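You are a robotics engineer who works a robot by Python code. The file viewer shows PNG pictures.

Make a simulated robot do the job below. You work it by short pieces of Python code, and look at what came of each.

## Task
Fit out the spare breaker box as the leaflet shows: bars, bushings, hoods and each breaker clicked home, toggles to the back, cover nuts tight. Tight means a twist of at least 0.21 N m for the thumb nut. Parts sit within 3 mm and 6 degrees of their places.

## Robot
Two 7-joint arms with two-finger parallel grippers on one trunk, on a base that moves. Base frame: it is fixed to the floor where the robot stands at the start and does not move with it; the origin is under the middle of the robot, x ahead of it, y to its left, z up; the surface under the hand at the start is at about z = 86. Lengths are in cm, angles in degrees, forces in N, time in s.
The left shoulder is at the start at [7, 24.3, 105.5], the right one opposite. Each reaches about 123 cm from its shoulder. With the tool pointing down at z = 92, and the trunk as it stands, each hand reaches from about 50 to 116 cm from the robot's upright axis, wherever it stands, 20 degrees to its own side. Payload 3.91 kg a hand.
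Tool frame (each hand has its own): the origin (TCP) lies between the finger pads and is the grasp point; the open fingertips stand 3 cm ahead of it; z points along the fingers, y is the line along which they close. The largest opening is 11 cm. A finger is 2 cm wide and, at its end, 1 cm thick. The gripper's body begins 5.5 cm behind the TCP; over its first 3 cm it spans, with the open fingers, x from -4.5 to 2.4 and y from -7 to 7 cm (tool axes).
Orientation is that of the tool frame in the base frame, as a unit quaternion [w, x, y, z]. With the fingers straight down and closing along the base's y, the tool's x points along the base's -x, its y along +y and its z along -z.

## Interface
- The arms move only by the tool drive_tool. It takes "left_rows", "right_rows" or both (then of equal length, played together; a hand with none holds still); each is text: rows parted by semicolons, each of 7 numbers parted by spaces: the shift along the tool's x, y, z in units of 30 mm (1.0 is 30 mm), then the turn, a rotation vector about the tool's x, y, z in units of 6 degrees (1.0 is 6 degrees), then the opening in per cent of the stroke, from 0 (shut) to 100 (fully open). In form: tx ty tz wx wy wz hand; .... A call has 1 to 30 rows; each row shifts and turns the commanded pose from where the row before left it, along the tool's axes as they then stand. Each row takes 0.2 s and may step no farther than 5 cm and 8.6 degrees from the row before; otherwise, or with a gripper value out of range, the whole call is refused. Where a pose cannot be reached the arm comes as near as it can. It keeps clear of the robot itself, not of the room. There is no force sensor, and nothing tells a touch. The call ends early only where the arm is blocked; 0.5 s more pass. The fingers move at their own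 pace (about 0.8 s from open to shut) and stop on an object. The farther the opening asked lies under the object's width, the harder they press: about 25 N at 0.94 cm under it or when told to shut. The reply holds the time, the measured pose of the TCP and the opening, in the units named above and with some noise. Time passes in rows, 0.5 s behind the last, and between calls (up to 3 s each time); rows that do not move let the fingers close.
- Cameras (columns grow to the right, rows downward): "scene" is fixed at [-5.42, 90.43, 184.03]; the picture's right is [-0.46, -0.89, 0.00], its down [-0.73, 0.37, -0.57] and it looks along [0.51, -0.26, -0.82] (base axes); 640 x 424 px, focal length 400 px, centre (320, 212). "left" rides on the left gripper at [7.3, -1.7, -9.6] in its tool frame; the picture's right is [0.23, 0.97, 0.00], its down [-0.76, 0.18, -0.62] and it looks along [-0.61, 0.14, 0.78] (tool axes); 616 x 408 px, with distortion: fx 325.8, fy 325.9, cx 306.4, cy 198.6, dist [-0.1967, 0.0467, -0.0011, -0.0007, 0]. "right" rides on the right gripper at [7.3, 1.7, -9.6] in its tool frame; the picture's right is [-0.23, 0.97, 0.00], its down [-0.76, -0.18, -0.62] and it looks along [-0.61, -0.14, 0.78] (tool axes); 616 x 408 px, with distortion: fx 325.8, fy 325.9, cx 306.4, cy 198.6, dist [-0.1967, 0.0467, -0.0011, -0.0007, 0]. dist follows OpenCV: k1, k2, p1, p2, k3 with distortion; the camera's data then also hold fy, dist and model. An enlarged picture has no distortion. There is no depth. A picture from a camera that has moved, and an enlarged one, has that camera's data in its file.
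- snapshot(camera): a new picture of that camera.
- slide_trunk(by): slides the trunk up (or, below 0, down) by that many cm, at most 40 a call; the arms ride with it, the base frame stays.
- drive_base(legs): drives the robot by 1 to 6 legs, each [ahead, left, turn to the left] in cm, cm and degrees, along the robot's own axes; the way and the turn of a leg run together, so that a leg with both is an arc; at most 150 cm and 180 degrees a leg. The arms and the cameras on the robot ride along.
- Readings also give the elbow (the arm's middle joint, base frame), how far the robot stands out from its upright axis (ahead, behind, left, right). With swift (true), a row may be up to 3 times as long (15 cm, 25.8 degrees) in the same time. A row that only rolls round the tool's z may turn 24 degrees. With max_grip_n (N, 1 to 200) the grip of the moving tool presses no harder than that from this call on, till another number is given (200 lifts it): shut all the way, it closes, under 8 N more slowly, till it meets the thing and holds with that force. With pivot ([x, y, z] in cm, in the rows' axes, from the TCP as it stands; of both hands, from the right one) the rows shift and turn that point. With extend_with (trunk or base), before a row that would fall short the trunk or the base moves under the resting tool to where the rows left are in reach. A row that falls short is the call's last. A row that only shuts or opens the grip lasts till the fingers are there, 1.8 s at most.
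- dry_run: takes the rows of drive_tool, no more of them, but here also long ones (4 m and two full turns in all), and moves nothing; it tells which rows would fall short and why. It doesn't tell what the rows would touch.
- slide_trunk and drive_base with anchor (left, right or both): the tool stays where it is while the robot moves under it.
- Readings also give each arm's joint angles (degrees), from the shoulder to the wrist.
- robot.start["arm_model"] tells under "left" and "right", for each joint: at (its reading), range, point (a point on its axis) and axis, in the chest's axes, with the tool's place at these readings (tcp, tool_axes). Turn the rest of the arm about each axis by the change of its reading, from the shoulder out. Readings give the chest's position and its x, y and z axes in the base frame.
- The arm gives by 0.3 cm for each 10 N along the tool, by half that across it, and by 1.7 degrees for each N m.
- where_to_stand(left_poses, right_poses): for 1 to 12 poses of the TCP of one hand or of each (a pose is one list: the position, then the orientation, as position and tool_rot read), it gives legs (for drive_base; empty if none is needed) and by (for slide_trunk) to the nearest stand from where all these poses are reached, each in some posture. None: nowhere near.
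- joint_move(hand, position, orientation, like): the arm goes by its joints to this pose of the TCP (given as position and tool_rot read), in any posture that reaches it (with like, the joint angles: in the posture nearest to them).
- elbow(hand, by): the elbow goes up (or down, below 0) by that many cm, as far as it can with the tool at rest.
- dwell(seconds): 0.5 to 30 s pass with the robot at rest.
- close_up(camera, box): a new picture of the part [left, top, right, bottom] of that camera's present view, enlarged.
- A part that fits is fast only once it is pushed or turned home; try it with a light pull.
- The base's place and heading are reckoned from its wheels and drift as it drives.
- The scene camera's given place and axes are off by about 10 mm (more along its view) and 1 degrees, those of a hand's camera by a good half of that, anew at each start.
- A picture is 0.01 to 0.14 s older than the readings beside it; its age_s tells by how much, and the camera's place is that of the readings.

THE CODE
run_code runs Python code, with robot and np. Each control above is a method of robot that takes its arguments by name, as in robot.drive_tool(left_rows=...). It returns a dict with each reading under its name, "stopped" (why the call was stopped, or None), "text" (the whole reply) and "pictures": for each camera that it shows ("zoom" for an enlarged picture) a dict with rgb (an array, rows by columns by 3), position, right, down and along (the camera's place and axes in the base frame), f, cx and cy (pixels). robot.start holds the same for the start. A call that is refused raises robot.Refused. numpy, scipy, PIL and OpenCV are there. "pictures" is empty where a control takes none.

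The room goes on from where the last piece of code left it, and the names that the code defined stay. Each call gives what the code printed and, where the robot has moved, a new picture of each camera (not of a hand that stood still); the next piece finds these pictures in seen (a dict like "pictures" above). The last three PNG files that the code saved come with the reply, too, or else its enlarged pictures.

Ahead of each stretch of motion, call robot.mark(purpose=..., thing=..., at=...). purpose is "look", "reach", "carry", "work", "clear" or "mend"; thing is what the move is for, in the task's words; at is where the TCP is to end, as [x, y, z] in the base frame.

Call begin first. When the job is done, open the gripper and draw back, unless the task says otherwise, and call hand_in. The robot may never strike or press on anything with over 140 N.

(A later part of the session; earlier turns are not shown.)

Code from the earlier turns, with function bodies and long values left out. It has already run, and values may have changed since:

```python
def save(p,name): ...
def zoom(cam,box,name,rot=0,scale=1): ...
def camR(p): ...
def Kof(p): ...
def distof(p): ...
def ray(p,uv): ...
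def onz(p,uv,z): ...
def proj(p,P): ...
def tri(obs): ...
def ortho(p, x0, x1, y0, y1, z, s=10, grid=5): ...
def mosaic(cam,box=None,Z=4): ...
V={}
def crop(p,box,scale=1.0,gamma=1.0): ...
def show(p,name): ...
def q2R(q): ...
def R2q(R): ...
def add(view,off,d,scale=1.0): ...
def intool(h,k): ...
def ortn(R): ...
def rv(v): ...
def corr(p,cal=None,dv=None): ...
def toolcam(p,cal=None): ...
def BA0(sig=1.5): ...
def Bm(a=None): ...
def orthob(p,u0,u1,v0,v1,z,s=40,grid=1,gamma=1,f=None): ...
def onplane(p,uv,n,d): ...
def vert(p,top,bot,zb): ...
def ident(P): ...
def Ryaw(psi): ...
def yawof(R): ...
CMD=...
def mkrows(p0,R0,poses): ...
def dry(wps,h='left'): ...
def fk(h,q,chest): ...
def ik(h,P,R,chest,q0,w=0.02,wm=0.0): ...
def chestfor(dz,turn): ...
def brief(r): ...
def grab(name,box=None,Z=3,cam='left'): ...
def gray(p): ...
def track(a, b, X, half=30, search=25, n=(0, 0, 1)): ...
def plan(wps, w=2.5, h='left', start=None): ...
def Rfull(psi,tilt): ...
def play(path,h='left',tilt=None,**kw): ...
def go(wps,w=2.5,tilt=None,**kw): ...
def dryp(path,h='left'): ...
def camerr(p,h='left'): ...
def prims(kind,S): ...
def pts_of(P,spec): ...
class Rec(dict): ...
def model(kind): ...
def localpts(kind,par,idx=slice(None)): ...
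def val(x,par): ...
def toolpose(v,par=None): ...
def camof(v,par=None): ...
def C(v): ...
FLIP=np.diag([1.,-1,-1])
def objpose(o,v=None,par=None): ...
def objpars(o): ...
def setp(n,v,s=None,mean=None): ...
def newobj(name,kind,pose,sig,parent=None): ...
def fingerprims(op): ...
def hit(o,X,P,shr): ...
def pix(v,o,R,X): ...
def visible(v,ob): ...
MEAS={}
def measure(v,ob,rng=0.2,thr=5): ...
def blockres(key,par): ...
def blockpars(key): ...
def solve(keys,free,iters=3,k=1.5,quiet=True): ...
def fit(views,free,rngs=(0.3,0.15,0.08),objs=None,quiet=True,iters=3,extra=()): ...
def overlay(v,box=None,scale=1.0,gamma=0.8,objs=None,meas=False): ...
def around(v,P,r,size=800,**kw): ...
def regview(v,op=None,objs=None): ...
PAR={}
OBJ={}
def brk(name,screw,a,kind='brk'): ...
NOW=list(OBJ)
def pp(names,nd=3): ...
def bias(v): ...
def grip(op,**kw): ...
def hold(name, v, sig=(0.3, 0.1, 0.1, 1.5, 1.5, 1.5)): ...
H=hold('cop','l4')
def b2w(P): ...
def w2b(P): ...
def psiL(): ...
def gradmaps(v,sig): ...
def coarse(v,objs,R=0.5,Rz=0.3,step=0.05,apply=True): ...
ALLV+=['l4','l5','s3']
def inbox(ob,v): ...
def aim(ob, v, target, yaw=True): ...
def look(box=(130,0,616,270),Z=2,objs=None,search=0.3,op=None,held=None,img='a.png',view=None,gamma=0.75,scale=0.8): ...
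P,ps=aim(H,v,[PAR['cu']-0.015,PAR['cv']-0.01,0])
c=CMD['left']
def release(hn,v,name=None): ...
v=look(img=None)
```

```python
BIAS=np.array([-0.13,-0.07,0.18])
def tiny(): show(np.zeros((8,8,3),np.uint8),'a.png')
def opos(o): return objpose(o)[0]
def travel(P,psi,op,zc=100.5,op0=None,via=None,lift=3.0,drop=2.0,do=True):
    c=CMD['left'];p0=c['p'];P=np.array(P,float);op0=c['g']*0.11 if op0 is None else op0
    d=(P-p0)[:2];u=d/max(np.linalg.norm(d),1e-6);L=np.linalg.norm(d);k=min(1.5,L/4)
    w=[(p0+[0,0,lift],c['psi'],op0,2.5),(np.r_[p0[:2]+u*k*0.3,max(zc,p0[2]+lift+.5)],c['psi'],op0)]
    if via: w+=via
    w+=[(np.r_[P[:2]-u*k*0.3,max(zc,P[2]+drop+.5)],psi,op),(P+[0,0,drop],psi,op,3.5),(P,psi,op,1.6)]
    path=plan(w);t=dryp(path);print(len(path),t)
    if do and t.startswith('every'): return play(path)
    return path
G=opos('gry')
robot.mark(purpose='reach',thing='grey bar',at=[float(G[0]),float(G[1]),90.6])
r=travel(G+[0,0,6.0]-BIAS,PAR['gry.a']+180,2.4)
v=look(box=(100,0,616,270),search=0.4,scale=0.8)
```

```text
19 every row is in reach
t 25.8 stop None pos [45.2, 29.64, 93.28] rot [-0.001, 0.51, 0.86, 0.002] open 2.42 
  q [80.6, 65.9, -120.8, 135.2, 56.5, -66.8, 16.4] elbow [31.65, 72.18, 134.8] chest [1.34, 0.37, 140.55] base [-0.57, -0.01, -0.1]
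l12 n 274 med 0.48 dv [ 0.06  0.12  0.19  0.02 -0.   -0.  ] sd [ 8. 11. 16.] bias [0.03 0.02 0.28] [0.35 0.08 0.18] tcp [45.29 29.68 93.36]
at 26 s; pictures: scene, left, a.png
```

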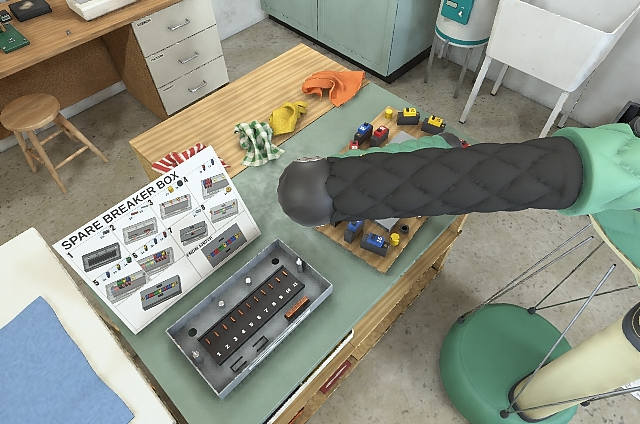

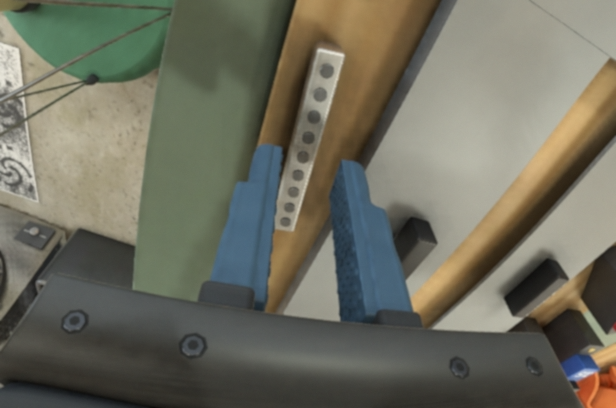

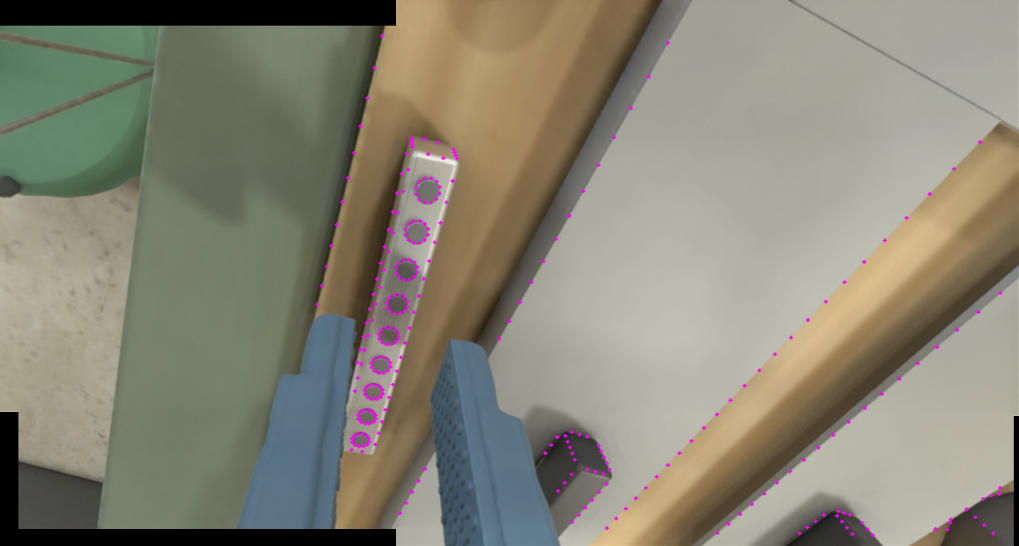

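```python
ALLV+=['l6','l11','l12']
def refit(show_=False):
    keys=[k for k in MEAS if k[0] in ALLV and (k[1]=='fing' or k[1] in V[k[0]]['objs'])];solve(keys,lambda n:True,2,quiet=False)
refit()
def hold(name,v,sig=(0.15,0.05,0.03,0.3,0.3,0.5)):
    Po,Ro=objpose(name,v);Pt,Rt=toolpose(v);Rt=Rt@FLIP;P=Rt.T@(Po-Pt);R=Rt.T@Ro;a=np.degrees(np.arctan2(R[1,0],R[0,0]))
    kind=OBJ[name]['kind'];rnd=kind in('hood','bush','nut');ry=np.degrees(np.arcsin(R[0,2]))
    a=round(a/90)*90;print('grasp offset',P,'ry %.2f'%ry)
    hn=name.split('_')[0]+'_h%d'%len(OBJ)
    newobj(hn,kind,[P[0],0.02 if kind!='cover' else P[1],P[2],0,ry,0 if rnd else a],list(sig[:5])+[0 if rnd else sig[5]],'tool')
    NOW[NOW.index(name)]=hn;V[v]['objs']=list(NOW);MEAS.pop((v,name),None)
    fit([v],lambda n:n.startswith(hn+'.'),(0.15,0.1,0.06),objs=[hn]);pp(objpars(hn));return hn
def grasp(name,v,dz,psi,op,off=(0,0,0),**kw):
    b,br=bias(v);P=opos(name)+[0,0,dz]+np.array(off)-b;c=CMD['left'];ps=psi-br[2];h=c['p'][2]-P[2]
    go([(P+[0,0,h*0.55],ps,op,1.6),(P,ps,op,1.3)],w=1.5)
    return grip(0,**kw)
r=grasp('gry',v,3.35,PAR['gry.a']+180,2.4)
v=look(box=(130,0,616,270),objs=[o for o in NOW if o!='gry'],img=None,search=0.2)
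H=hold('gry',v);show(overlay(v,None,0.8),'a.png')
```

```text
n 14849 med 0.28 npar 236
t 26.9 stop None pos [45.0, 29.38, 90.56] rot [-0.001, 0.514, 0.858, 0.001] open 2.42 
  q [78.8, 64.4, -122.2, 133.3, 54.2, -64.7, 17.0] elbow [32.31, 71.79, 133.51] chest [1.3, 0.61, 140.53] base [-0.57, -0.01, -0.1]
t 28.1 stop None pos [45.01, 29.5, 90.57] rot [-0.002, 0.514, 0.858, 0.001] open 1.11 
  q [78.8, 64.4, -122.2, 133.2, 54.3, -64.6, 16.8] elbow [32.32, 71.38, 133.45] chest [1.29, 0.58, 140.53] base [-0.57, -0.01, -0.1]
l13 n 61 med 0.15 dv [ 0.01  0.01  0.02  0.   -0.03 -0.  ] sd [18. 25. 21.] bias [ 0.03 -0.05  0.14] [ 0.19  0.22 -0.14] tcp [45.12 29.53 90.47]
grasp offset [ 0.    0.01 -3.26] ry 0.27
gry_h22.x=0.004(19) gry_h22.y=0.028(12) gry_h22.z=-3.257(24) gry_h22.rx=0.096(261) gry_h22.ry=0.202(257) gry_h22.a=-179.786(157)
at 28 s; pictures: scene, left, a.png
```

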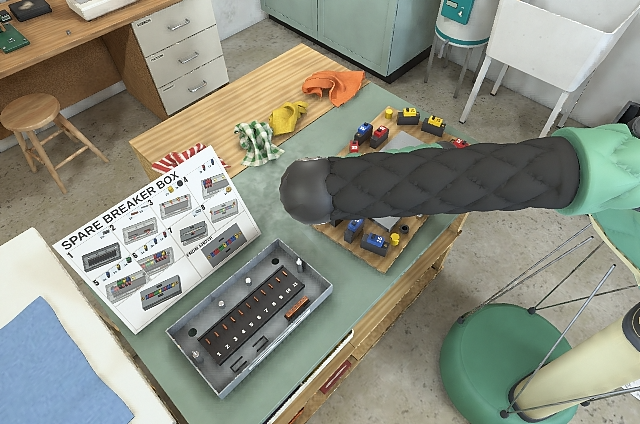

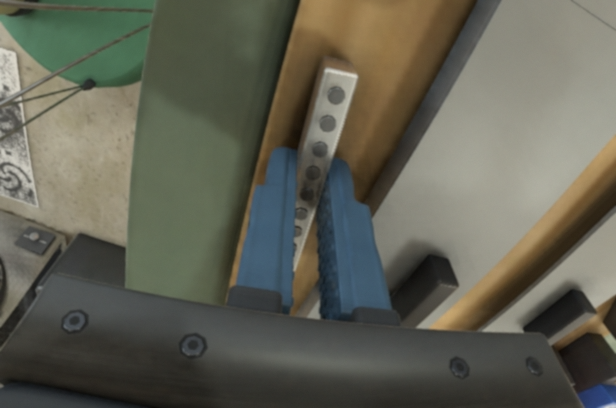

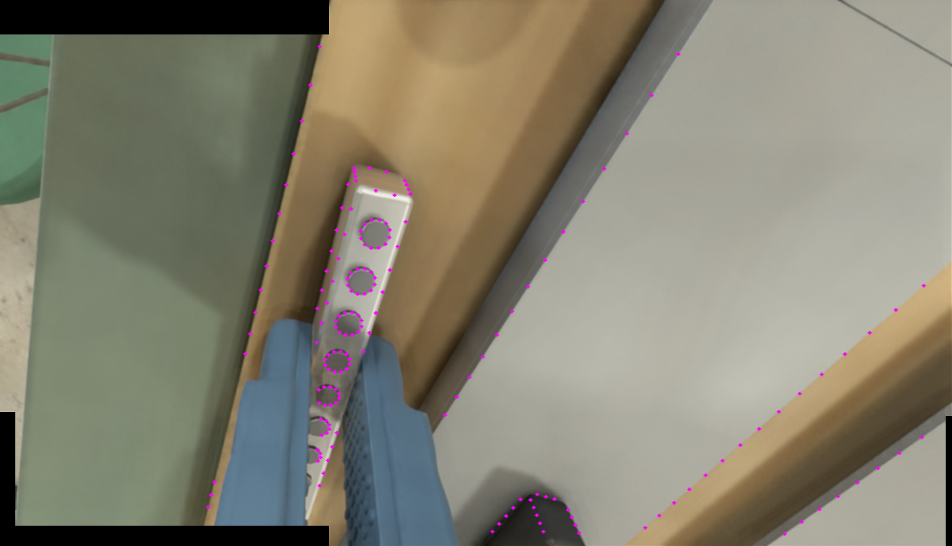

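```python
def tcpfor(hn,target,psi):
    O=OBJ[hn];x=np.array([val(k,PAR) for k in O['pose'][:3]]);return b2w(target)-Ryaw(psi)@FLIP@x
tg=[PAR['gu'],PAR['gv'],1.3];P=tcpfor(H,tg,psiL())
robot.mark(purpose='carry',thing='grey bar',at=[float(x) for x in P-[0,0,1.3]])
r=travel(P-[-0.08,-0.12,0.2],psiL(),0,zc=101,drop=4)
v=look(held=H,search=0.5);aim(H,v,[PAR['gu'],PAR['gv'],0])
```

```text
24 every row is in reach
t 33.4 stop None pos [28.39, 92.9, 91.7] rot [-0.003, 0.579, 0.815, 0.001] open 1.11 
  q [93.1, 113.1, -124.6, 93.2, 86.0, -58.1, -89.1] elbow [-11.12, 75.18, 138.09] chest [0.98, 0.77, 140.87] base [-0.57, -0.01, -0.1]
gry_h22.x=0.007(19) gry_h22.y=0.030(12) gry_h22.z=-3.258(23) gry_h22.rx=0.164(263) gry_h22.ry=0.179(258) gry_h22.a=-179.771(158)
l14 n 400 med 0.45 dv [ 0.02 -0.08 -0.1   0.04 -0.04 -0.07] sd [ 7.  9. 17.] bias [-0.18 -0.18  0.1 ] [0.28 0.16 0.04] tcp [28.39 92.83 91.69]
part in box [-7.47 -7.38  1.2 ] yaw err 0.27 tilt [-0.23  0.13] to go [-0.01  0.12 -1.2 ]
at 33 s; pictures: scene, left, a.png
```

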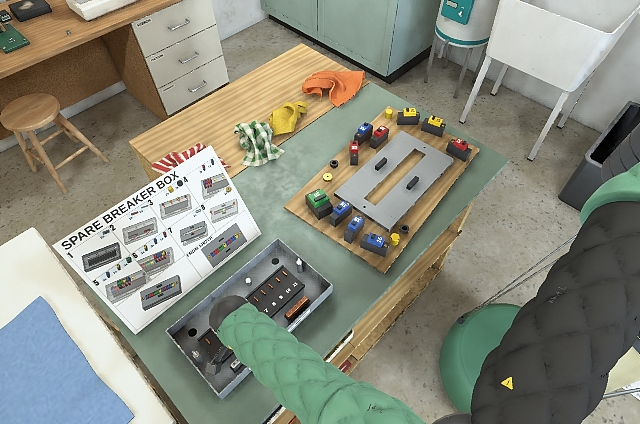

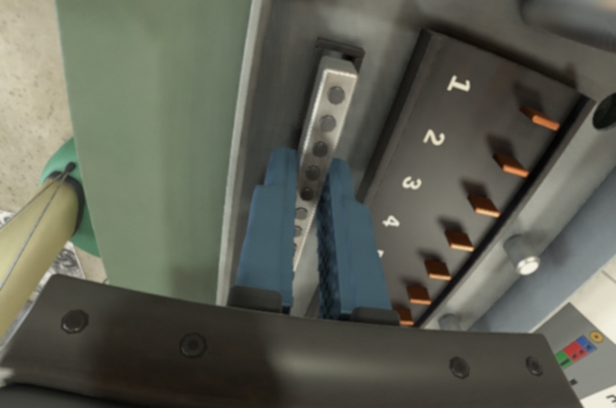

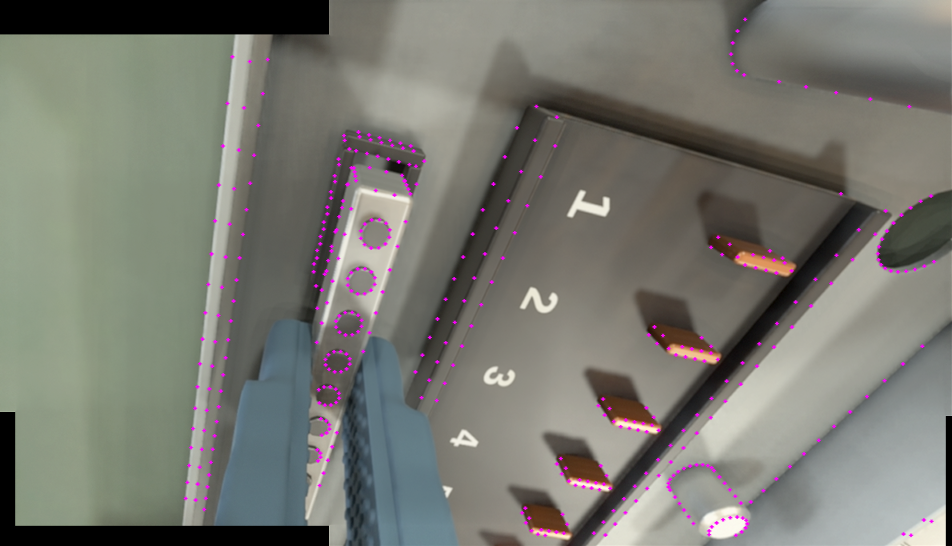

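```python
ALLV+=['l14'];refit()
def step(H,v,tg,yaw=True,img=True,search=0.2,**kw):
    P,ps=aim(H,v,tg,yaw);go([(P,ps,0,0.8,1)],w=1)
    v=look(held=H,img=None,search=search,**kw);aim(H,v,[tg[0],tg[1],0],yaw);tiny();return v
v=step(H,v,[PAR['gu'],PAR['gv'],0.65])
```

```text
n 15249 med 0.28 npar 248
part in box [-7.47 -7.39  1.21] yaw err 0.26 tilt [-0.24  0.12] to go [-0.    0.12 -0.56]
t 34.2 stop None pos [28.49, 93.02, 91.16] rot [-0.001, 0.581, 0.814, 0.0] open 1.11 
  q [93.2, 112.6, -125.3, 92.7, 86.5, -57.4, -89.6] elbow [-10.89, 75.4, 137.93] chest [0.96, 0.78, 140.87] base [-0.57, -0.01, -0.1]
gry_h22.x=0.008(18) gry_h22.y=0.029(12) gry_h22.z=-3.260(23) gry_h22.rx=0.130(262) gry_h22.ry=0.216(255) gry_h22.a=-179.785(156)
l15 n 379 med 0.44 dv [ 0.07 -0.02  0.12  0.04 -0.17 -0.21] sd [ 7.  9. 17.] bias [-0.19 -0.11  0.14] [ 0.06 -0.07 -0.15] tcp [28.49 92.94 91.17]
part in box [-7.52 -7.25  0.68] yaw err -0.19 tilt [-0.05 -0.18] to go [ 0.04 -0.01 -0.68]
at 34 s; pictures: scene, left, a.png
```

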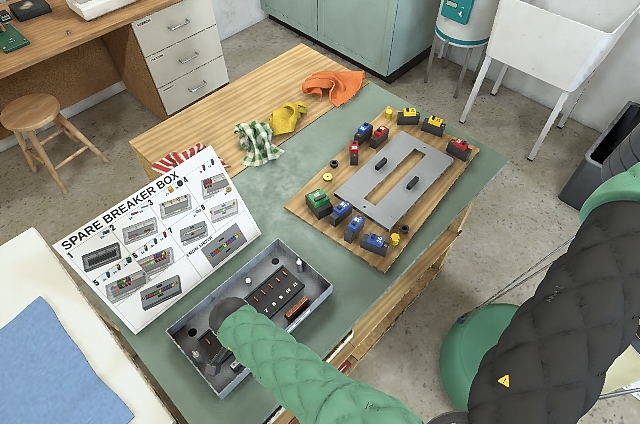

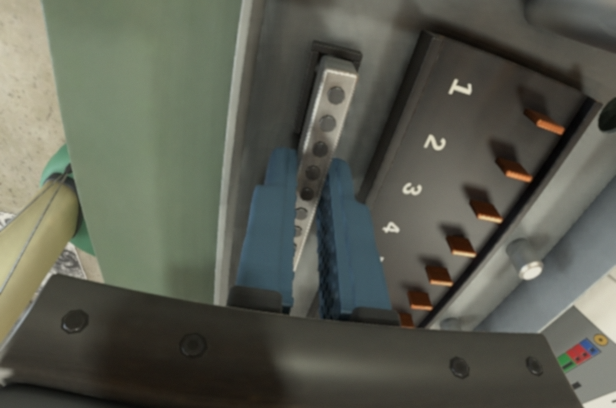

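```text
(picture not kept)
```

```python
def press(H,v,tg,over=0.5,yaw=True,gain=0.7,**kw):
    global FREEZ
    Pn,_,_=inbox(H,v);t=np.array(tg,float);t[:2]=Pn[:2]+gain*(t[:2]-Pn[:2])
    P,ps=aim(H,v,t,yaw);c=CMD['left'];ps=c['psi']+0.5*(ps-c['psi']);FREEZ=bias(v)[0][2];h=c['p'][2]-P[2]
    go([(P+[0,0,max(h-0.25,0)],ps,0,1,1),(P,ps,0,0.7),(P+[0,0,-over],ps,0,0.4)],w=1)
    setp(H+'.z',PAR[H+'.z'],0.15);setp(H+'.x',PAR[H+'.x'],0.03)
    v=look(held=H,img=None,search=0.2,**kw);aim(H,v,tg,yaw);print('force ~%.0f N'%((bias(v)[0][2]-FREEZ)/0.03));return v
def pull(H,v,tg,up=0.17,yaw=True,**kw):
    c=CMD['left'];d=bias(v)[0][2]-FREEZ;z0=toolpose(v)[0][2]
    go([(c['p']+[0,0,d+up],c['psi'],0,0.5)],w=1)
    v=look(held=H,img=None,search=0.2,**kw);aim(H,v,tg,yaw);print('hand rose %.3f of %.2f'%(toolpose(v)[0][2]-z0,up));return v
tg=[PAR['gu'],PAR['gv'],0]
robot.mark(purpose='work',thing='grey bar',at=[28.5,92.9,90.5])
v=press(H,v,tg,0.45)
if abs(inbox(H,v)[0][2])<0.08: v=pull(H,v,tg)
show(around(v,b2w([-11.5,-7.25,0.5]),2.5,300,gamma=0.6),'a.png')
```

```text
part in box [-7.52 -7.25  0.68] yaw err -0.19 tilt [-0.05 -0.18] to go [ 0.03 -0.01 -0.68]
t 35.3 stop None pos [28.5, 93.12, 90.51] rot [-0.002, 0.581, 0.814, 0.0] open 1.11 
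  q [93.1, 111.8, -126.5, 91.9, 86.8, -56.3, -89.5] elbow [-9.88, 75.77, 137.68] chest [0.73, 0.66, 140.98] base [-0.58, -0.01, -0.1]
gry_h22.x=0.001(20) gry_h22.y=0.024(12) gry_h22.z=-3.260(32) gry_h22.rx=0.083(266) gry_h22.ry=0.206(243) gry_h22.a=-179.820(156)
l16 n 362 med 0.40 dv [-0.07 -0.02 -0.12  0.03 -0.05  0.01] sd [ 6.  8. 17.] bias [-0.19 -0.11  0.57] [ 0.27  0.13 -0.  ] tcp [28.48 92.91 90.48]
part in box [-7.5  -7.26 -0.02] yaw err 0.02 tilt [-0.12  0.09] to go [ 0.02 -0.    0.02]
force ~14 N
t 36.2 stop None pos [28.5, 93.12, 90.51] rot [-0.002, 0.581, 0.814, -0.001] open 1.11 
  q [92.8, 112.1, -126.0, 92.4, 86.6, -56.4, -89.3] elbow [-10.11, 75.44, 137.68] chest [0.76, 0.81, 140.81] base [-0.57, -0.01, -0.1]
gry_h22.x=0.001(20) gry_h22.y=0.024(12) gry_h22.z=-3.260(32) gry_h22.rx=0.076(266) gry_h22.ry=0.203(243) gry_h22.a=-179.815(157)
l17 n 363 med 0.40 dv [-0.06 -0.03 -0.13  0.05 -0.04  0.  ] sd [ 6.  8. 17.] bias [-0.19 -0.11 -0.03] [ 0.23  0.18 -0.03] tcp [28.49 92.91 90.48]
part in box [-7.5  -7.27 -0.01] yaw err -0.00 tilt [-0.17  0.07] to go [0.02 0.   0.01]
hand rose 0.002 of 0.17
at 36 s; pictures: scene, left, a.png
```

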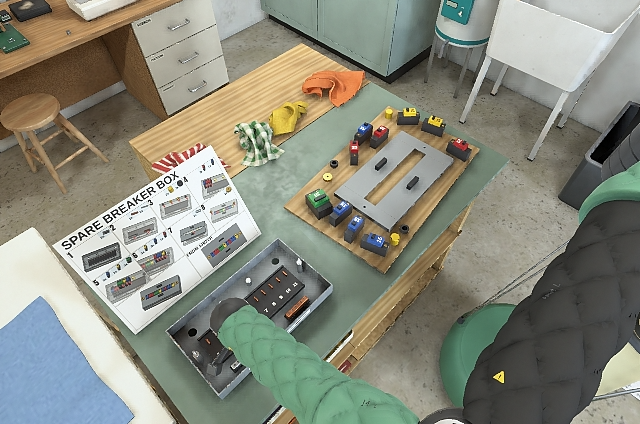

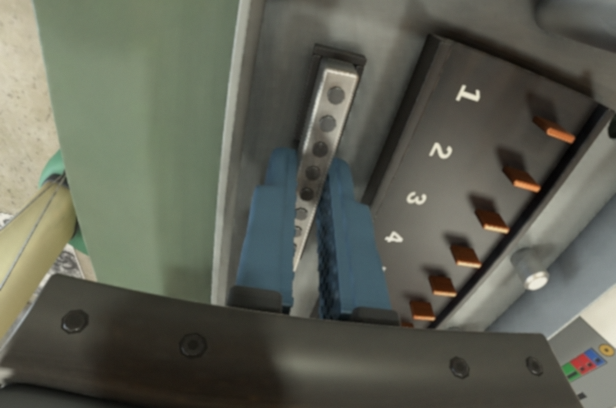

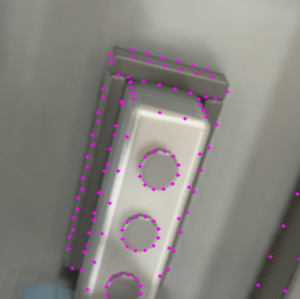

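```python
def sdf(ob,X):
    Po,Ro=objpose(ob);Y=(X-Po)@Ro;best=np.full(len(X),99.)
    for typ,v,_ in prims(OBJ[ob]['kind'],PAR):
        if typ=='box':
            q=np.maximum(np.array(v[0::2])-Y,Y-np.array(v[1::2]));d=np.linalg.norm(np.maximum(q,0),axis=1)+np.minimum(q.max(1),0)
        elif typ=='cyl':
            q=np.c_[np.linalg.norm(Y[:,:2]-v[:2],axis=1)-v[2],np.maximum(v[3]-Y[:,2],Y[:,2]-v[4])];d=np.linalg.norm(np.maximum(q,0),axis=1)+np.minimum(q.max(1),0)
        else: continue
        best=np.minimum(best,d)
    return best
def fingerpts(op):
    P=[]
    for s in(-1,1):
        for z in np.arange(3,-5.6,-0.4):
            t=1.1 if z>0.45 else (1.55 if z>-4 else 2.1)
            for x in(-1,-.5,0,.5,1):
                for y in(0,t/2,t): P.append([x,s*(op/2+y),z])
    P+=[[x,y,-5.5] for x in np.linspace(-4.5,2.4,8) for y in np.linspace(-7,7,15)]
    return np.array(P)
def clearance(P,psi,op,skip=()):
    X=np.array(P)+fingerpts(op)@Ryaw(psi).T
    d={o:sdf(o,X).min() for o in NOW if o not in skip and OBJ[o]['parent']!='tool' and OBJ[o]['kind']!='tray'}
    k=min(d,key=d.get);return round(d[k],2),k
for o,dz,op in(('hoodA',3.9,3.6),('hoodB',3.9,3.6),('bushA',3.85,3.7),('bushB',3.85,3.7)):
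    print(o,opos(o),[(ps,)+clearance(opos(o)+[0,0,dz],ps,op,[o]) for ps in range(110,290,15)])
for n,P in(('lug',[4.47,7.13,3.9]),('hole',[13.92,7.13,3.15])):
    print(n,[(ps,)+clearance(b2w(P),ps,3.5) for ps in range(109,290,15)])
show(around('s3',opos('bushB')+[0,0,1],3,500,gamma=0.6,objs=[]) if False else crop(V['l0'],[720,630,920,790],4,0.6),'a.png')
```

```text
hoodA [39.42 44.44 87.21] [(110, np.float64(0.48), 'cover'), (125, np.float64(1.21), 'cover'), (140, np.float64(1.72), 'bushB'), (155, np.float64(1.01), 'bushB'), (170, np.float64(0.43), 'bushB'), (185, np.float64(0.23), 'b3'), (200, np.float64(0.25), 'b3'), (215, np.float64(0.27), 'b3'), (230, np.float64(0.3), 'b3'), (245, np.float64(0.29), 'cover'), (260, np.float64(0.52), 'cover'), (275, np.float64(0.42), 'cover')]
hoodB [85.46 16.88 87.21] [(110, np.float64(0.24), 'y1'), (125, np.float64(0.18), 'y1'), (140, np.float64(0.46), 'y1'), (155, np.float64(1.29), 'y1'), (170, np.float64(1.89), 'y1'), (185, np.float64(2.39), 'y1'), (200, np.float64(2.92), 'y1'), (215, np.float64(2.66), 'y1'), (230, np.float64(2.13), 'y1'), (245, np.float64(1.6), 'y1'), (260, np.float64(0.77), 'y1'), (275, np.float64(0.07), 'y1')]
bushA [72.97 46.04 87.21] [(110, np.float64(2.98), 'r1'), (125, np.float64(2.22), 'r1'), (140, np.float64(1.86), 'r1'), (155, np.float64(2.01), 'r1'), (170, np.float64(1.88), 'r1'), (185, np.float64(1.77), 'nutA'), (200, np.float64(1.48), 'nutA'), (215, np.float64(1.6), 'nutA'), (230, np.float64(1.57), 'nutA'), (245, np.float64(1.49), 'nutA'), (260, np.float64(1.82), 'nutA'), (275, np.float64(2.44), 'nutA')]
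bushB [41.   40.04 87.21] [(110, np.float64(0.16), 'cover'), (125, np.float64(0.04), 'cover'), (140, np.float64(0.07), 'cover'), (155, np.float64(0.31), 'cover'), (170, np.float64(0.44), 'hoodA'), (185, np.float64(0.29), 'hoodA'), (200, np.float64(0.44), 'hoodA'), (215, np.float64(0.29), 'hoodA'), (230, np.float64(0.45), 'hoodA'), (245, np.float64(0.39), 'cover'), (260, np.float64(0.11), 'cover'), (275, np.float64(0.03), 'cover')]
lug [(109, np.float64(-0.09), 'box'), (124, np.float64(-0.22), 'box'), (139, np.float64(-0.21), 'box'), (154, np.float64(0.01), 'box'), (169, np.float64(0.47), 'box'), (184, np.float64(0.95), 'box'), (199, np.float64(0.94), 'box'), (214, np.float64(0.94), 'box'), (229, np.float64(0.47), 'box'), (244, np.float64(0.02), 'box'), (259, np.float64(-0.21), 'box'), (274, np.float64(-0.22), 'box'), (289, np.float64(-0.09), 'box')]
hole [(109, np.float64(-0.09), 'box'), (124, np.float64(-0.22), 'box'), (139, np.float64(-0.05), 'box'), (154, np.float64(0.01), 'box'), (169, np.float64(0.54), 'box'), (184, np.float64(0.8), 'box'), (199, np.float64(0.94), 'box'), (214, np.float64(0.8), 'box'), (229, np.float64(0.47), 'box'), (244, np.float64(0.02), 'box'), (259, np.float64(-0.21), 'box'), (274, np.float64(-0.13), 'box'), (289, np.float64(-0.09), 'box')]
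at 36 s; pictures: a.png
```

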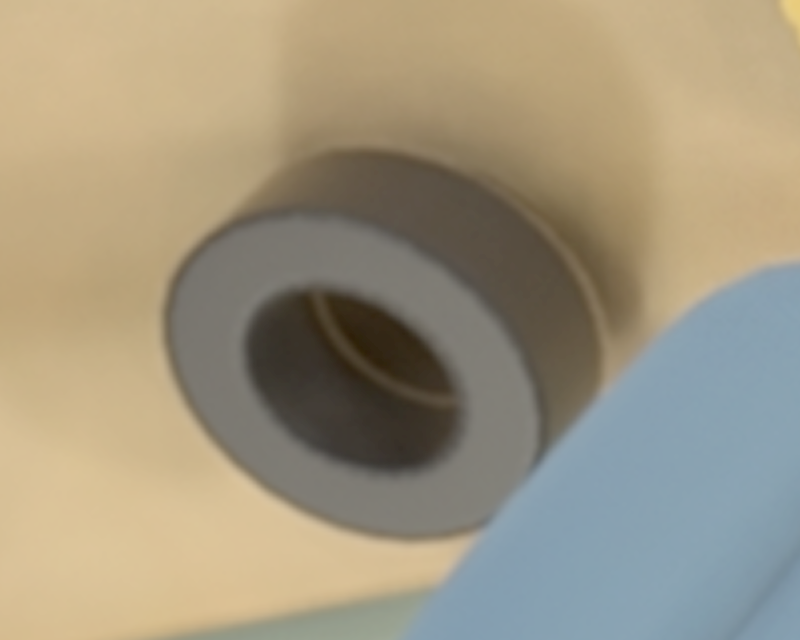

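```python
def heldpts():
    for o in NOW:
        if OBJ[o]['parent']=='tool':
            x=[val(k,PAR) for k in OBJ[o]['pose']];X=localpts(OBJ[o]['kind'],PAR)[::3]
            return (np.array(x[:3])+X@rv([0,0,x[5]]).T)@FLIP,o
    return None,None
def pathclear(path,skip=(),op=None,b=BIAS):
    hp,hn=heldpts();out=[];c=CMD['left'];full=np.vstack([np.r_[c['p'],c['psi'],c['g']],path])
    for i in range(1,len(full)):
        m=(99,None)
        for f in(0.5,1):
            x=full[i-1]*(1-f)+full[i]*f;T=fingerpts(op if op else max(x[4]*.11,1))[::2]
            if hp is not None: T=np.vstack([T,hp])
            X=x[:3]+b+T@Ryaw(x[3]).T
            for o in NOW:
                if o in skip or OBJ[o]['parent']=='tool' or OBJ[o]['kind']=='tray': continue
                if np.linalg.norm(opos(o)[:2]-x[:2])>(45 if OBJ[o]['kind'] in('box','cover') or (hn and OBJ[hn]['kind']=='cover') else 14): continue
                d=sdf(o,X).min()
                if d<m[0]: m=(d,o)
        out.append(m)
    return out
def travel(P,psi,op,zc=100.5,op0=None,via=None,lift=3.0,drop=2.0,do=True,skip=(),minc=0.25,hop=None,w=2.5):
    c=CMD['left'];p0=c['p'];P=np.array(P,float);op0=c['g']*0.11 if op0 is None else op0
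    d=(P-p0)[:2];u=d/max(np.linalg.norm(d),1e-6)
    wp=[(p0+[0,0,lift],c['psi'],op0,2.5),(np.r_[p0[:2]+u*0.4,max(zc,p0[2]+lift+.5)],c['psi'],op0)]
    if via: wp+=via
    wp+=[(np.r_[P[:2]-u*0.4,max(zc,P[2]+drop+.5)],psi,op),(P+[0,0,drop],psi,op,3.5),(P,psi,op,1.6)]
    path=plan(wp,w);t=dryp(path);cl=pathclear(path,skip,hop)
    print(len(path),t,' '.join('%.1f'%d if d>1.5 else '%.2f:%s'%(d,o) for d,o in cl))
    if do and t.startswith('every') and min(d for d,o in cl[2:])>minc: return play(path)
    print('NOT MOVED');return None
ALLV+=['l17']
robot.mark(purpose='clear',thing='grey bar',at=[28.5,92.9,100.0])
r=grip(2.0);B=release(H,v)
G=opos('hoodA');robot.mark(purpose='reach',thing='hood',at=[float(G[0]),float(G[1]),91.1])
r=travel(G+[0,0,6.6]-[0,0,0.2],140,3.7,zc=101.5)
if r: v=look(box=(100,0,616,270),search=0.4,scale=0.8)
```

```text
t 37.6 stop None pos [28.49, 92.87, 90.77] rot [-0.001, 0.582, 0.813, 0.0] open 1.99 
  q [92.9, 112.2, -125.9, 92.4, 86.8, -56.4, -89.5] elbow [-10.53, 75.49, 137.95] chest [0.86, 0.96, 140.69] base [-0.57, -0.01, -0.1]
20 every row is in reach 0.33:gry_b 0.33:gry_b 1.00:box 3.8 6.4 7.5 7.7 7.7 7.7 7.7 7.7 8.4 6.7 5.0 4.7 4.0 2.4 1.9 1.41:hoodA 1.13:hoodA
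t 42.0 stop None pos [39.35, 44.42, 93.78] rot [0.0, 0.341, 0.94, 0.001] open 3.71 
  q [85.2, 87.7, -127.2, 135.7, 56.4, -62.3, 16.9] elbow [11.8, 78.22, 138.37] chest [1.08, 0.63, 140.83] base [-0.57, -0.01, -0.1]
l18 n 415 med 0.45 dv [ 0.1  -0.09  0.01  0.01 -0.01  0.13] sd [ 7.  6. 12.] bias [ 0.   -0.06  0.05] [0.13 0.01 0.24] tcp [39.42 44.37 93.66]
at 42 s; pictures: scene, left, a.png
```

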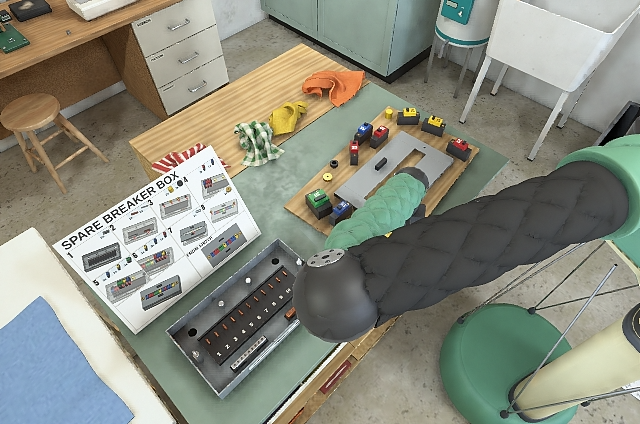

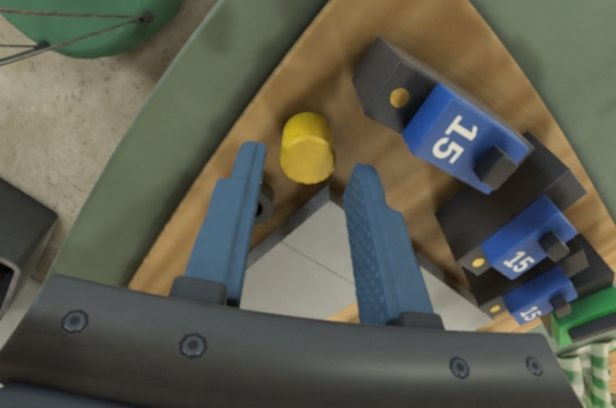

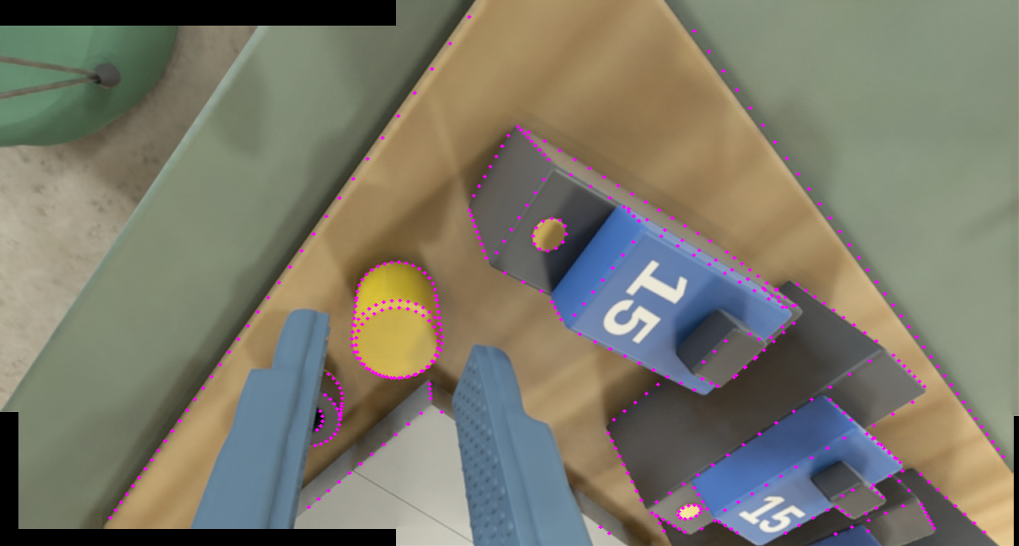

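```python
ALLV+=['l18'];refit()
r=grasp('hoodA',v,3.9,140,3.7)
v=look(box=(130,0,616,270),objs=[o for o in NOW if o!='hoodA'],img=None,search=0.2)
H=hold('hoodA',v);show(around(v,objpose(H,v)[0]+[0,0,1.5],2.6,400),'b.png')
PS=psiL()+90
tg=[PAR['luu1'],PAR['luv1'],3.1];P=tcpfor(H,tg,PS)
robot.mark(purpose='carry',thing='hood',at=[float(x) for x in P-[0,0,3.1]])
if 2.3<r['left_opening']<2.8:
    r=travel(P-[-0.1,-0.1,0.12],PS,0,zc=101.5,drop=3,hop=2.6)
    v=look(box=(0,0,616,270),held=H,search=0.5,scale=0.7);aim(H,v,[tg[0],tg[1],0],False)
```

```text
n 16027 med 0.28 npar 260
t 43.3 stop None pos [39.19, 44.24, 91.21] rot [-0.001, 0.345, 0.939, 0.0] open 3.71 
  q [82.7, 85.9, -127.4, 134.0, 54.6, -60.1, 17.8] elbow [13.55, 77.98, 137.44] chest [1.11, 0.65, 140.57] base [-0.57, -0.01, -0.1]
t 44.1 stop None pos [39.16, 44.2, 91.26] rot [-0.001, 0.345, 0.939, -0.001] open 2.5 
  q [82.7, 85.9, -127.3, 134.1, 54.7, -60.2, 17.8] elbow [13.5, 77.83, 137.59] chest [1.09, 0.65, 140.57] base [-0.57, -0.01, -0.1]
l19 n 193 med 0.71 dv [ 0.03  0.06 -0.22  0.05 -0.05  0.17] sd [10.  7. 17.] bias [ 0.03 -0.13  0.1 ] [ 0.1   0.12 -0.05] tcp [39.45 44.36 91.16]
grasp offset [ 0.07 -0.04 -3.94] ry 0.16
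hoodA_h24.x=0.013(21) hoodA_h24.y=0.046(14) hoodA_h24.z=-3.964(25) hoodA_h24.rx=-0.050(266) hoodA_h24.ry=0.112(253)
20 every row is in reach 1.8 1.9 2.0 2.7 3.8 3.9 4.3 6.7 6.4 4.0 3.7 4.6 7.5 8.2 7.1 5.2 3.1 1.9 1.5 1.24:box
t 48.4 stop None pos [43.01, 94.87, 94.33] rot [0.001, -0.166, 0.986, -0.001] open 2.5 
  q [86.9, 98.7, -118.1, 83.1, 94.6, -58.6, 2.3] elbow [2.06, 78.46, 139.59] chest [0.94, 0.93, 140.97] base [-0.57, -0.01, -0.1]
hoodA_h24.x=0.080(21) hoodA_h24.y=0.074(14) hoodA_h24.z=-3.989(26) hoodA_h24.rx=-0.090(263) hoodA_h24.ry=0.126(252)
l20 n 469 med 0.34 dv [-0.   -0.01  0.11 -0.1  -0.04 -0.01] sd [8. 7. 6.] bias [-0.25  0.02  0.12] [-0.18 -0.09  0.15] tcp [42.93 94.95 94.32]
part in box [-4.59  6.99  3.08] yaw err 0.00 tilt [ 0.15 -0.11] to go [ 0.12  0.17 -3.08]
at 48 s; pictures: scene, left, b.png, a.png
```

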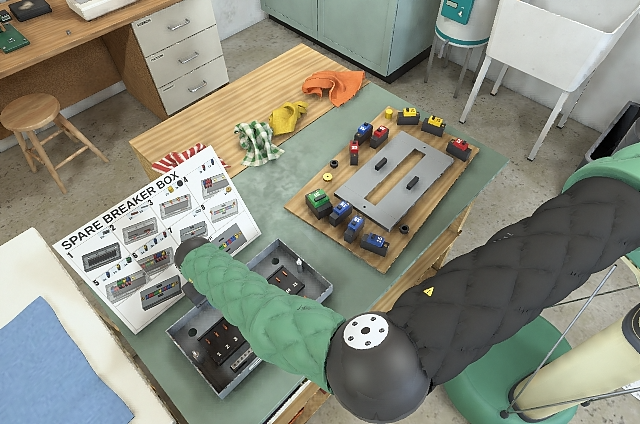

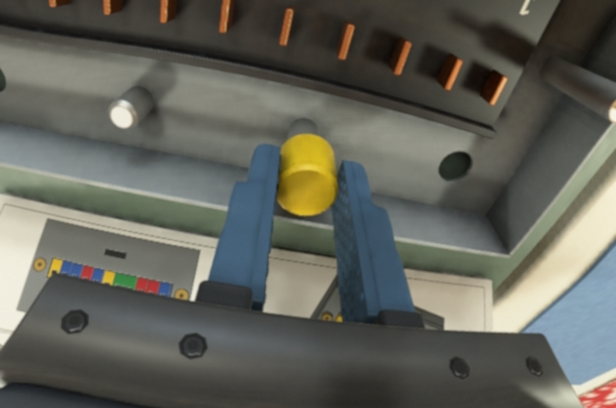

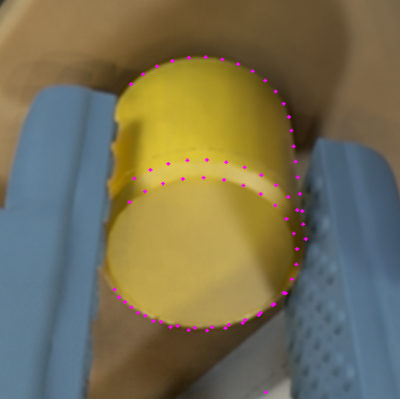

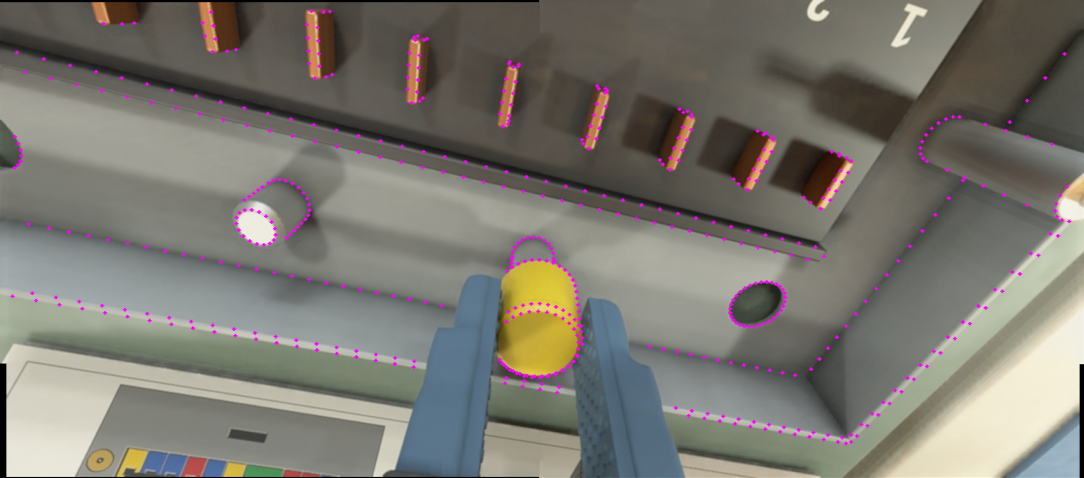

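```python
ALLV+=['l20'];refit();pp(['left.%d'%i for i in range(6)]+['hr','hr2','hh','hc','luH','lur','luu1','luv1','luu2','luv2']+objpars(H))
show(around(v,objpose(H,v)[0]+[0,0,1.0],2.4,500,gamma=1),'a.png')
show(around(v,objpose(H,v)[0]+[0,0,1.0],2.4,500,gamma=1,objs=['tray']),'b.png')
aim(H,v,[tg[0],tg[1],0],False)
```

```text
n 16496 med 0.29 npar 271
left.0=-0.084(16) left.1=-0.740(27) left.2=0.226(44) left.3=0.332(37) left.4=0.181(47) left.5=-0.034(49) hr=1.288(4) hr2=1.163(6) hh=2.718(18) hc=0.188(15) luH=2.213(12) lur=0.786(5) luu1=-4.472(9) luv1=7.159(13) luu2=4.490(7) luv2=7.153(11) hoodA_h24.x=0.053(31) hoodA_h24.y=0.059(18) hoodA_h24.z=-3.965(28) hoodA_h24.rx=-0.091(262) hoodA_h24.ry=0.087(257)
part in box [-4.61  7.04  3.01] yaw err 0.00 tilt [ 0.12 -0.08] to go [ 0.14  0.12 -3.01]
at 48 s; pictures: a.png, b.png
```

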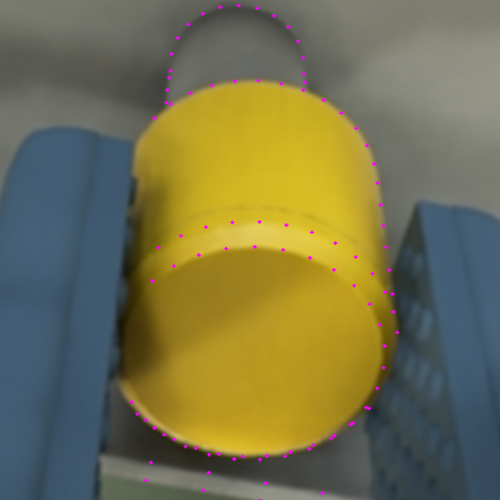

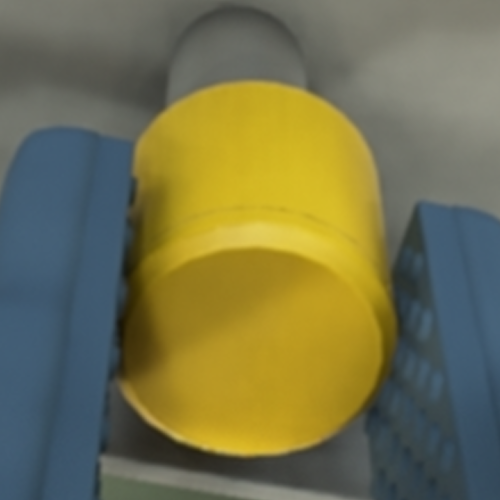

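```python
tg=[PAR['luu1'],PAR['luv1'],0]
v=step(H,v,[tg[0],tg[1],2.35],yaw=False,box=(0,0,616,270))
e=inbox(H,v)[0][:2]-tg[:2]
if np.linalg.norm(e)<0.1:
    robot.mark(purpose='work',thing='hood',at=[float(x) for x in tcpfor(H,tg,PS)])
    v=press(H,v,tg,0.4,yaw=False,box=(0,0,616,270))
    if abs(inbox(H,v)[0][2])<0.08: v=pull(H,v,tg,yaw=False,box=(0,0,616,270))
show(around(v,objpose(H,v)[0]+[0,0,1.0],2.6,300,gamma=1),'a.png')
```

```text
part in box [-4.61  7.04  3.01] yaw err 0.00 tilt [ 0.12 -0.08] to go [ 0.14  0.12 -0.66]
t 49.2 stop None pos [43.12, 94.81, 93.62] rot [0.0, -0.166, 0.986, -0.001] open 2.5 
  q [86.5, 98.1, -118.6, 82.8, 94.9, -57.8, 2.5] elbow [2.32, 78.12, 139.58] chest [0.97, 0.93, 140.97] base [-0.57, -0.01, -0.1]
hoodA_h24.x=0.053(20) hoodA_h24.y=0.061(13) hoodA_h24.z=-3.968(25) hoodA_h24.rx=-0.101(262) hoodA_h24.ry=0.088(249)
l21 n 441 med 0.34 dv [-0.04  0.    0.06  0.08  0.02  0.02] sd [8. 7. 7.] bias [-0.18 -0.06  0.18] [-0.2   0.    0.12] tcp [43.16 94.78 93.71]
part in box [-4.35  7.18  2.41] yaw err 0.00 tilt [ 0.02 -0.09] to go [-0.12 -0.02 -2.41]
at 49 s; pictures: scene, left, a.png
```

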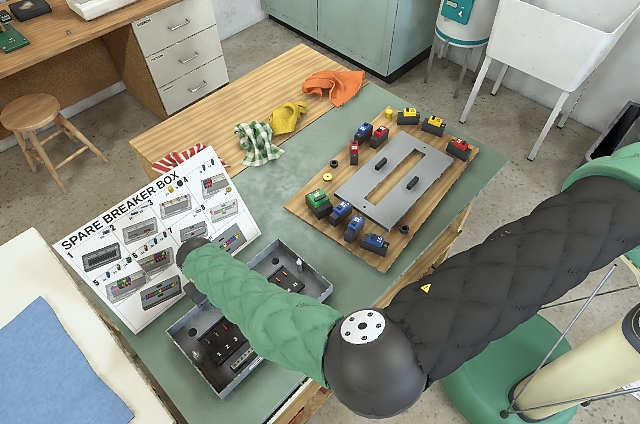

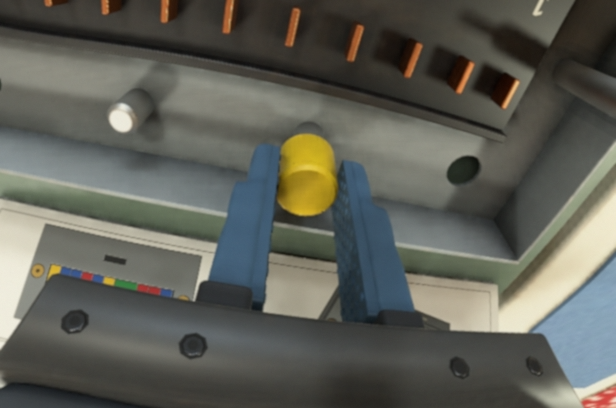

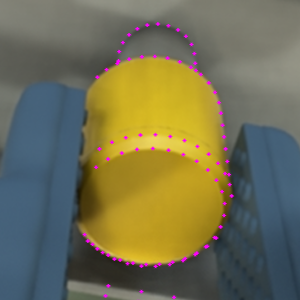

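```python
WB=dict(box=(0,0,616,270))
robot.mark(purpose='work',thing='hood',at=[float(x) for x in tcpfor(H,tg,PS)])
v=press(H,v,tg,0.4,yaw=False,**WB)
if abs(inbox(H,v)[0][2])<0.08: v=pull(H,v,tg,yaw=False,**WB)
show(around(v,objpose(H,v)[0]+[0,0,1.0],2.6,300,gamma=1),'a.png')
```

```text
part in box [-4.35  7.18  2.41] yaw err 0.00 tilt [ 0.02 -0.09] to go [-0.08 -0.01 -2.41]
t 50.8 stop None pos [43.07, 94.82, 91.34] rot [0.001, -0.167, 0.986, 0.001] open 2.5 
  q [84.8, 96.2, -120.3, 81.1, 96.7, -54.5, 1.9] elbow [3.99, 78.34, 139.35] chest [0.96, 0.68, 141.01] base [-0.57, -0.01, -0.1]
hoodA_h24.x=0.026(23) hoodA_h24.y=0.052(16) hoodA_h24.z=-4.017(34) hoodA_h24.rx=-0.048(268) hoodA_h24.ry=-0.016(245)
l22 n 396 med 0.43 dv [-0.03  0.01  0.15 -0.09 -0.01 -0.02] sd [6. 5. 6.] bias [-0.26 -0.09  0.71] [-0.02 -0.03  0.19] tcp [43.05 94.82 91.43]
part in box [-4.45  7.12  0.08] yaw err 0.00 tilt [0.01 0.02] to go [-0.02  0.04 -0.08]
force ~18 N
at 51 s; pictures: scene, left, a.png
```

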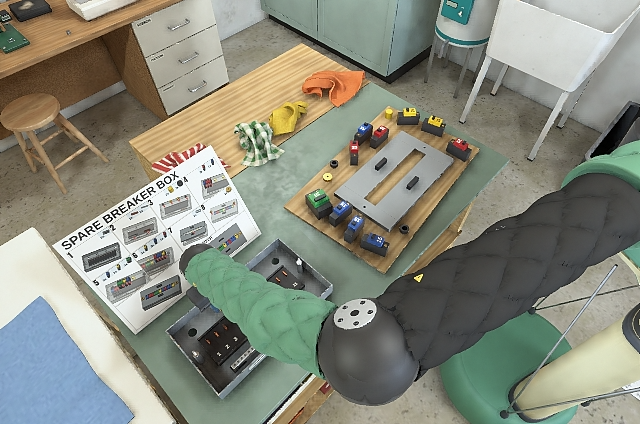

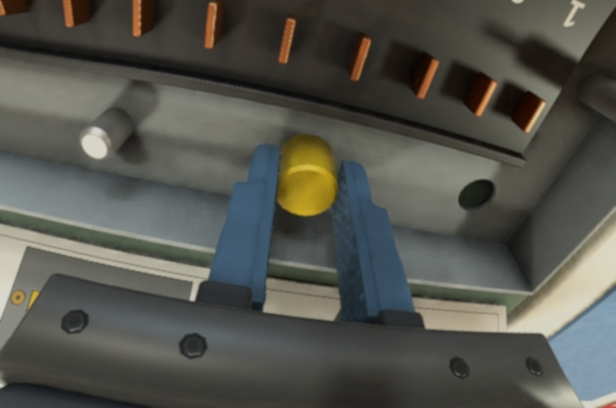

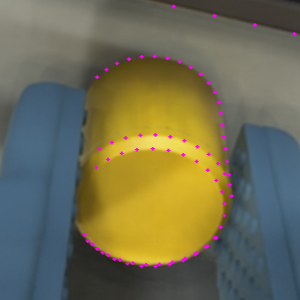

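```python
v=pull(H,v,tg,yaw=False,**WB);tiny()
```

```text
t 51.5 stop None pos [43.07, 94.83, 91.34] rot [0.0, -0.167, 0.986, -0.001] open 2.5 
  q [84.8, 96.4, -120.1, 81.3, 96.6, -54.8, 2.0] elbow [4.05, 78.3, 139.45] chest [1.1, 0.86, 141.08] base [-0.57, -0.01, -0.1]
hoodA_h24.x=0.026(23) hoodA_h24.y=0.054(16) hoodA_h24.z=-4.017(34) hoodA_h24.rx=-0.051(268) hoodA_h24.ry=-0.019(246)
l23 n 401 med 0.44 dv [-0.1  -0.04  0.    0.03  0.07  0.02] sd [6. 5. 7.] bias [-0.25 -0.08  0.01] [-0.11  0.09  0.17] tcp [43.06 94.83 91.43]
part in box [-4.45  7.12  0.09] yaw err 0.00 tilt [-0.14 -0.03] to go [-0.02  0.04 -0.09]
hand rose 0.003 of 0.17
at 52 s; pictures: scene, a.png
```

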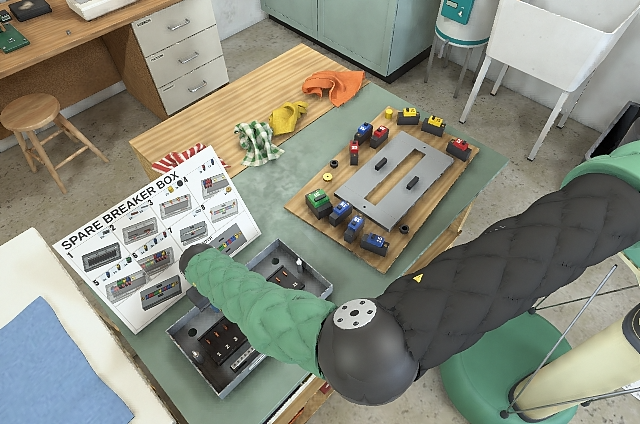

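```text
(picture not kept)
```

```python
def letgo(H,v,op,thing,**kw):
    P=CMD['left']['p'];robot.mark(purpose='clear',thing=thing,at=[float(P[0]),float(P[1]),float(P[2]+8)])
    z0=toolpose(v)[0][2];grip(op);B=release(H,v);v=look(img=None,search=0.25,**kw)
    fit([v],lambda n:n.startswith(B+'.'),(0.1,0.06),objs=[B]);pp(objpars(B));print('hand sprang up %.3f'%(toolpose(v)[0][2]-z0));return B,v
B,v=letgo(H,v,3.5,'hood',**WB)
G=opos('hoodB');robot.mark(purpose='reach',thing='hood',at=[float(G[0]),float(G[1]),91.1])
r=travel(G+[0,0,6.8]-[-0.1,0,0.2],PS,3.7,zc=101.5)
if r: v=look(search=0.4,scale=0.7,**WB)
```

```text
t 52.5 stop None pos [43.27, 94.79, 91.57] rot [0.0, -0.167, 0.986, -0.001] open 3.52 
  q [84.8, 96.4, -120.0, 81.4, 96.5, -54.9, 2.1] elbow [4.05, 78.3, 139.45] chest [1.14, 0.86, 141.1] base [-0.57, -0.01, -0.1]
l24 n 424 med 0.44 dv [ 0.01  0.02  0.05 -0.01  0.02 -0.06] sd [5. 5. 6.] bias [-0.09 -0.19  0.1 ] [-0.09  0.09  0.17] tcp [43.22 94.72 91.52]
hoodA_b.x=-4.468(10) hoodA_b.y=7.160(26) hoodA_b.z=0.025(38) box.x=37.767(38) box.y=88.233(37) box.z=87.330(53) box.a=-70.977(52)
hand sprang up 0.089
28 every row is in reach 0.45:hoodA_b 0.47:hoodA_b 2.4 4.9 6.9 7.6 7.6 7.6 7.6 7.6 6.6 4.9 5.1 5.3 5.9 7.7 5.9 4.9 4.9 4.9 4.9 4.9 6.3 5.5 4.1 2.8 1.6 1.35:hoodB
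t 58.6 stop None pos [85.47, 16.71, 94.18] rot [0.0, -0.168, 0.986, 0.002] open 3.58 
  q [83.0, 33.1, -108.9, 84.5, 85.4, -66.8, 72.7] elbow [53.73, 50.79, 133.91] chest [1.69, 0.25, 140.91] base [-0.57, -0.01, -0.1]
l25 n 377 med 0.49 dv [-0.2   0.15 -0.11  0.12  0.01  0.02] sd [ 7.  6. 11.] bias [-0.19 -0.04  0.13] [0.21 0.11 0.27] tcp [85.31 16.86 94.03]
at 59 s; pictures: scene, left, a.png
```

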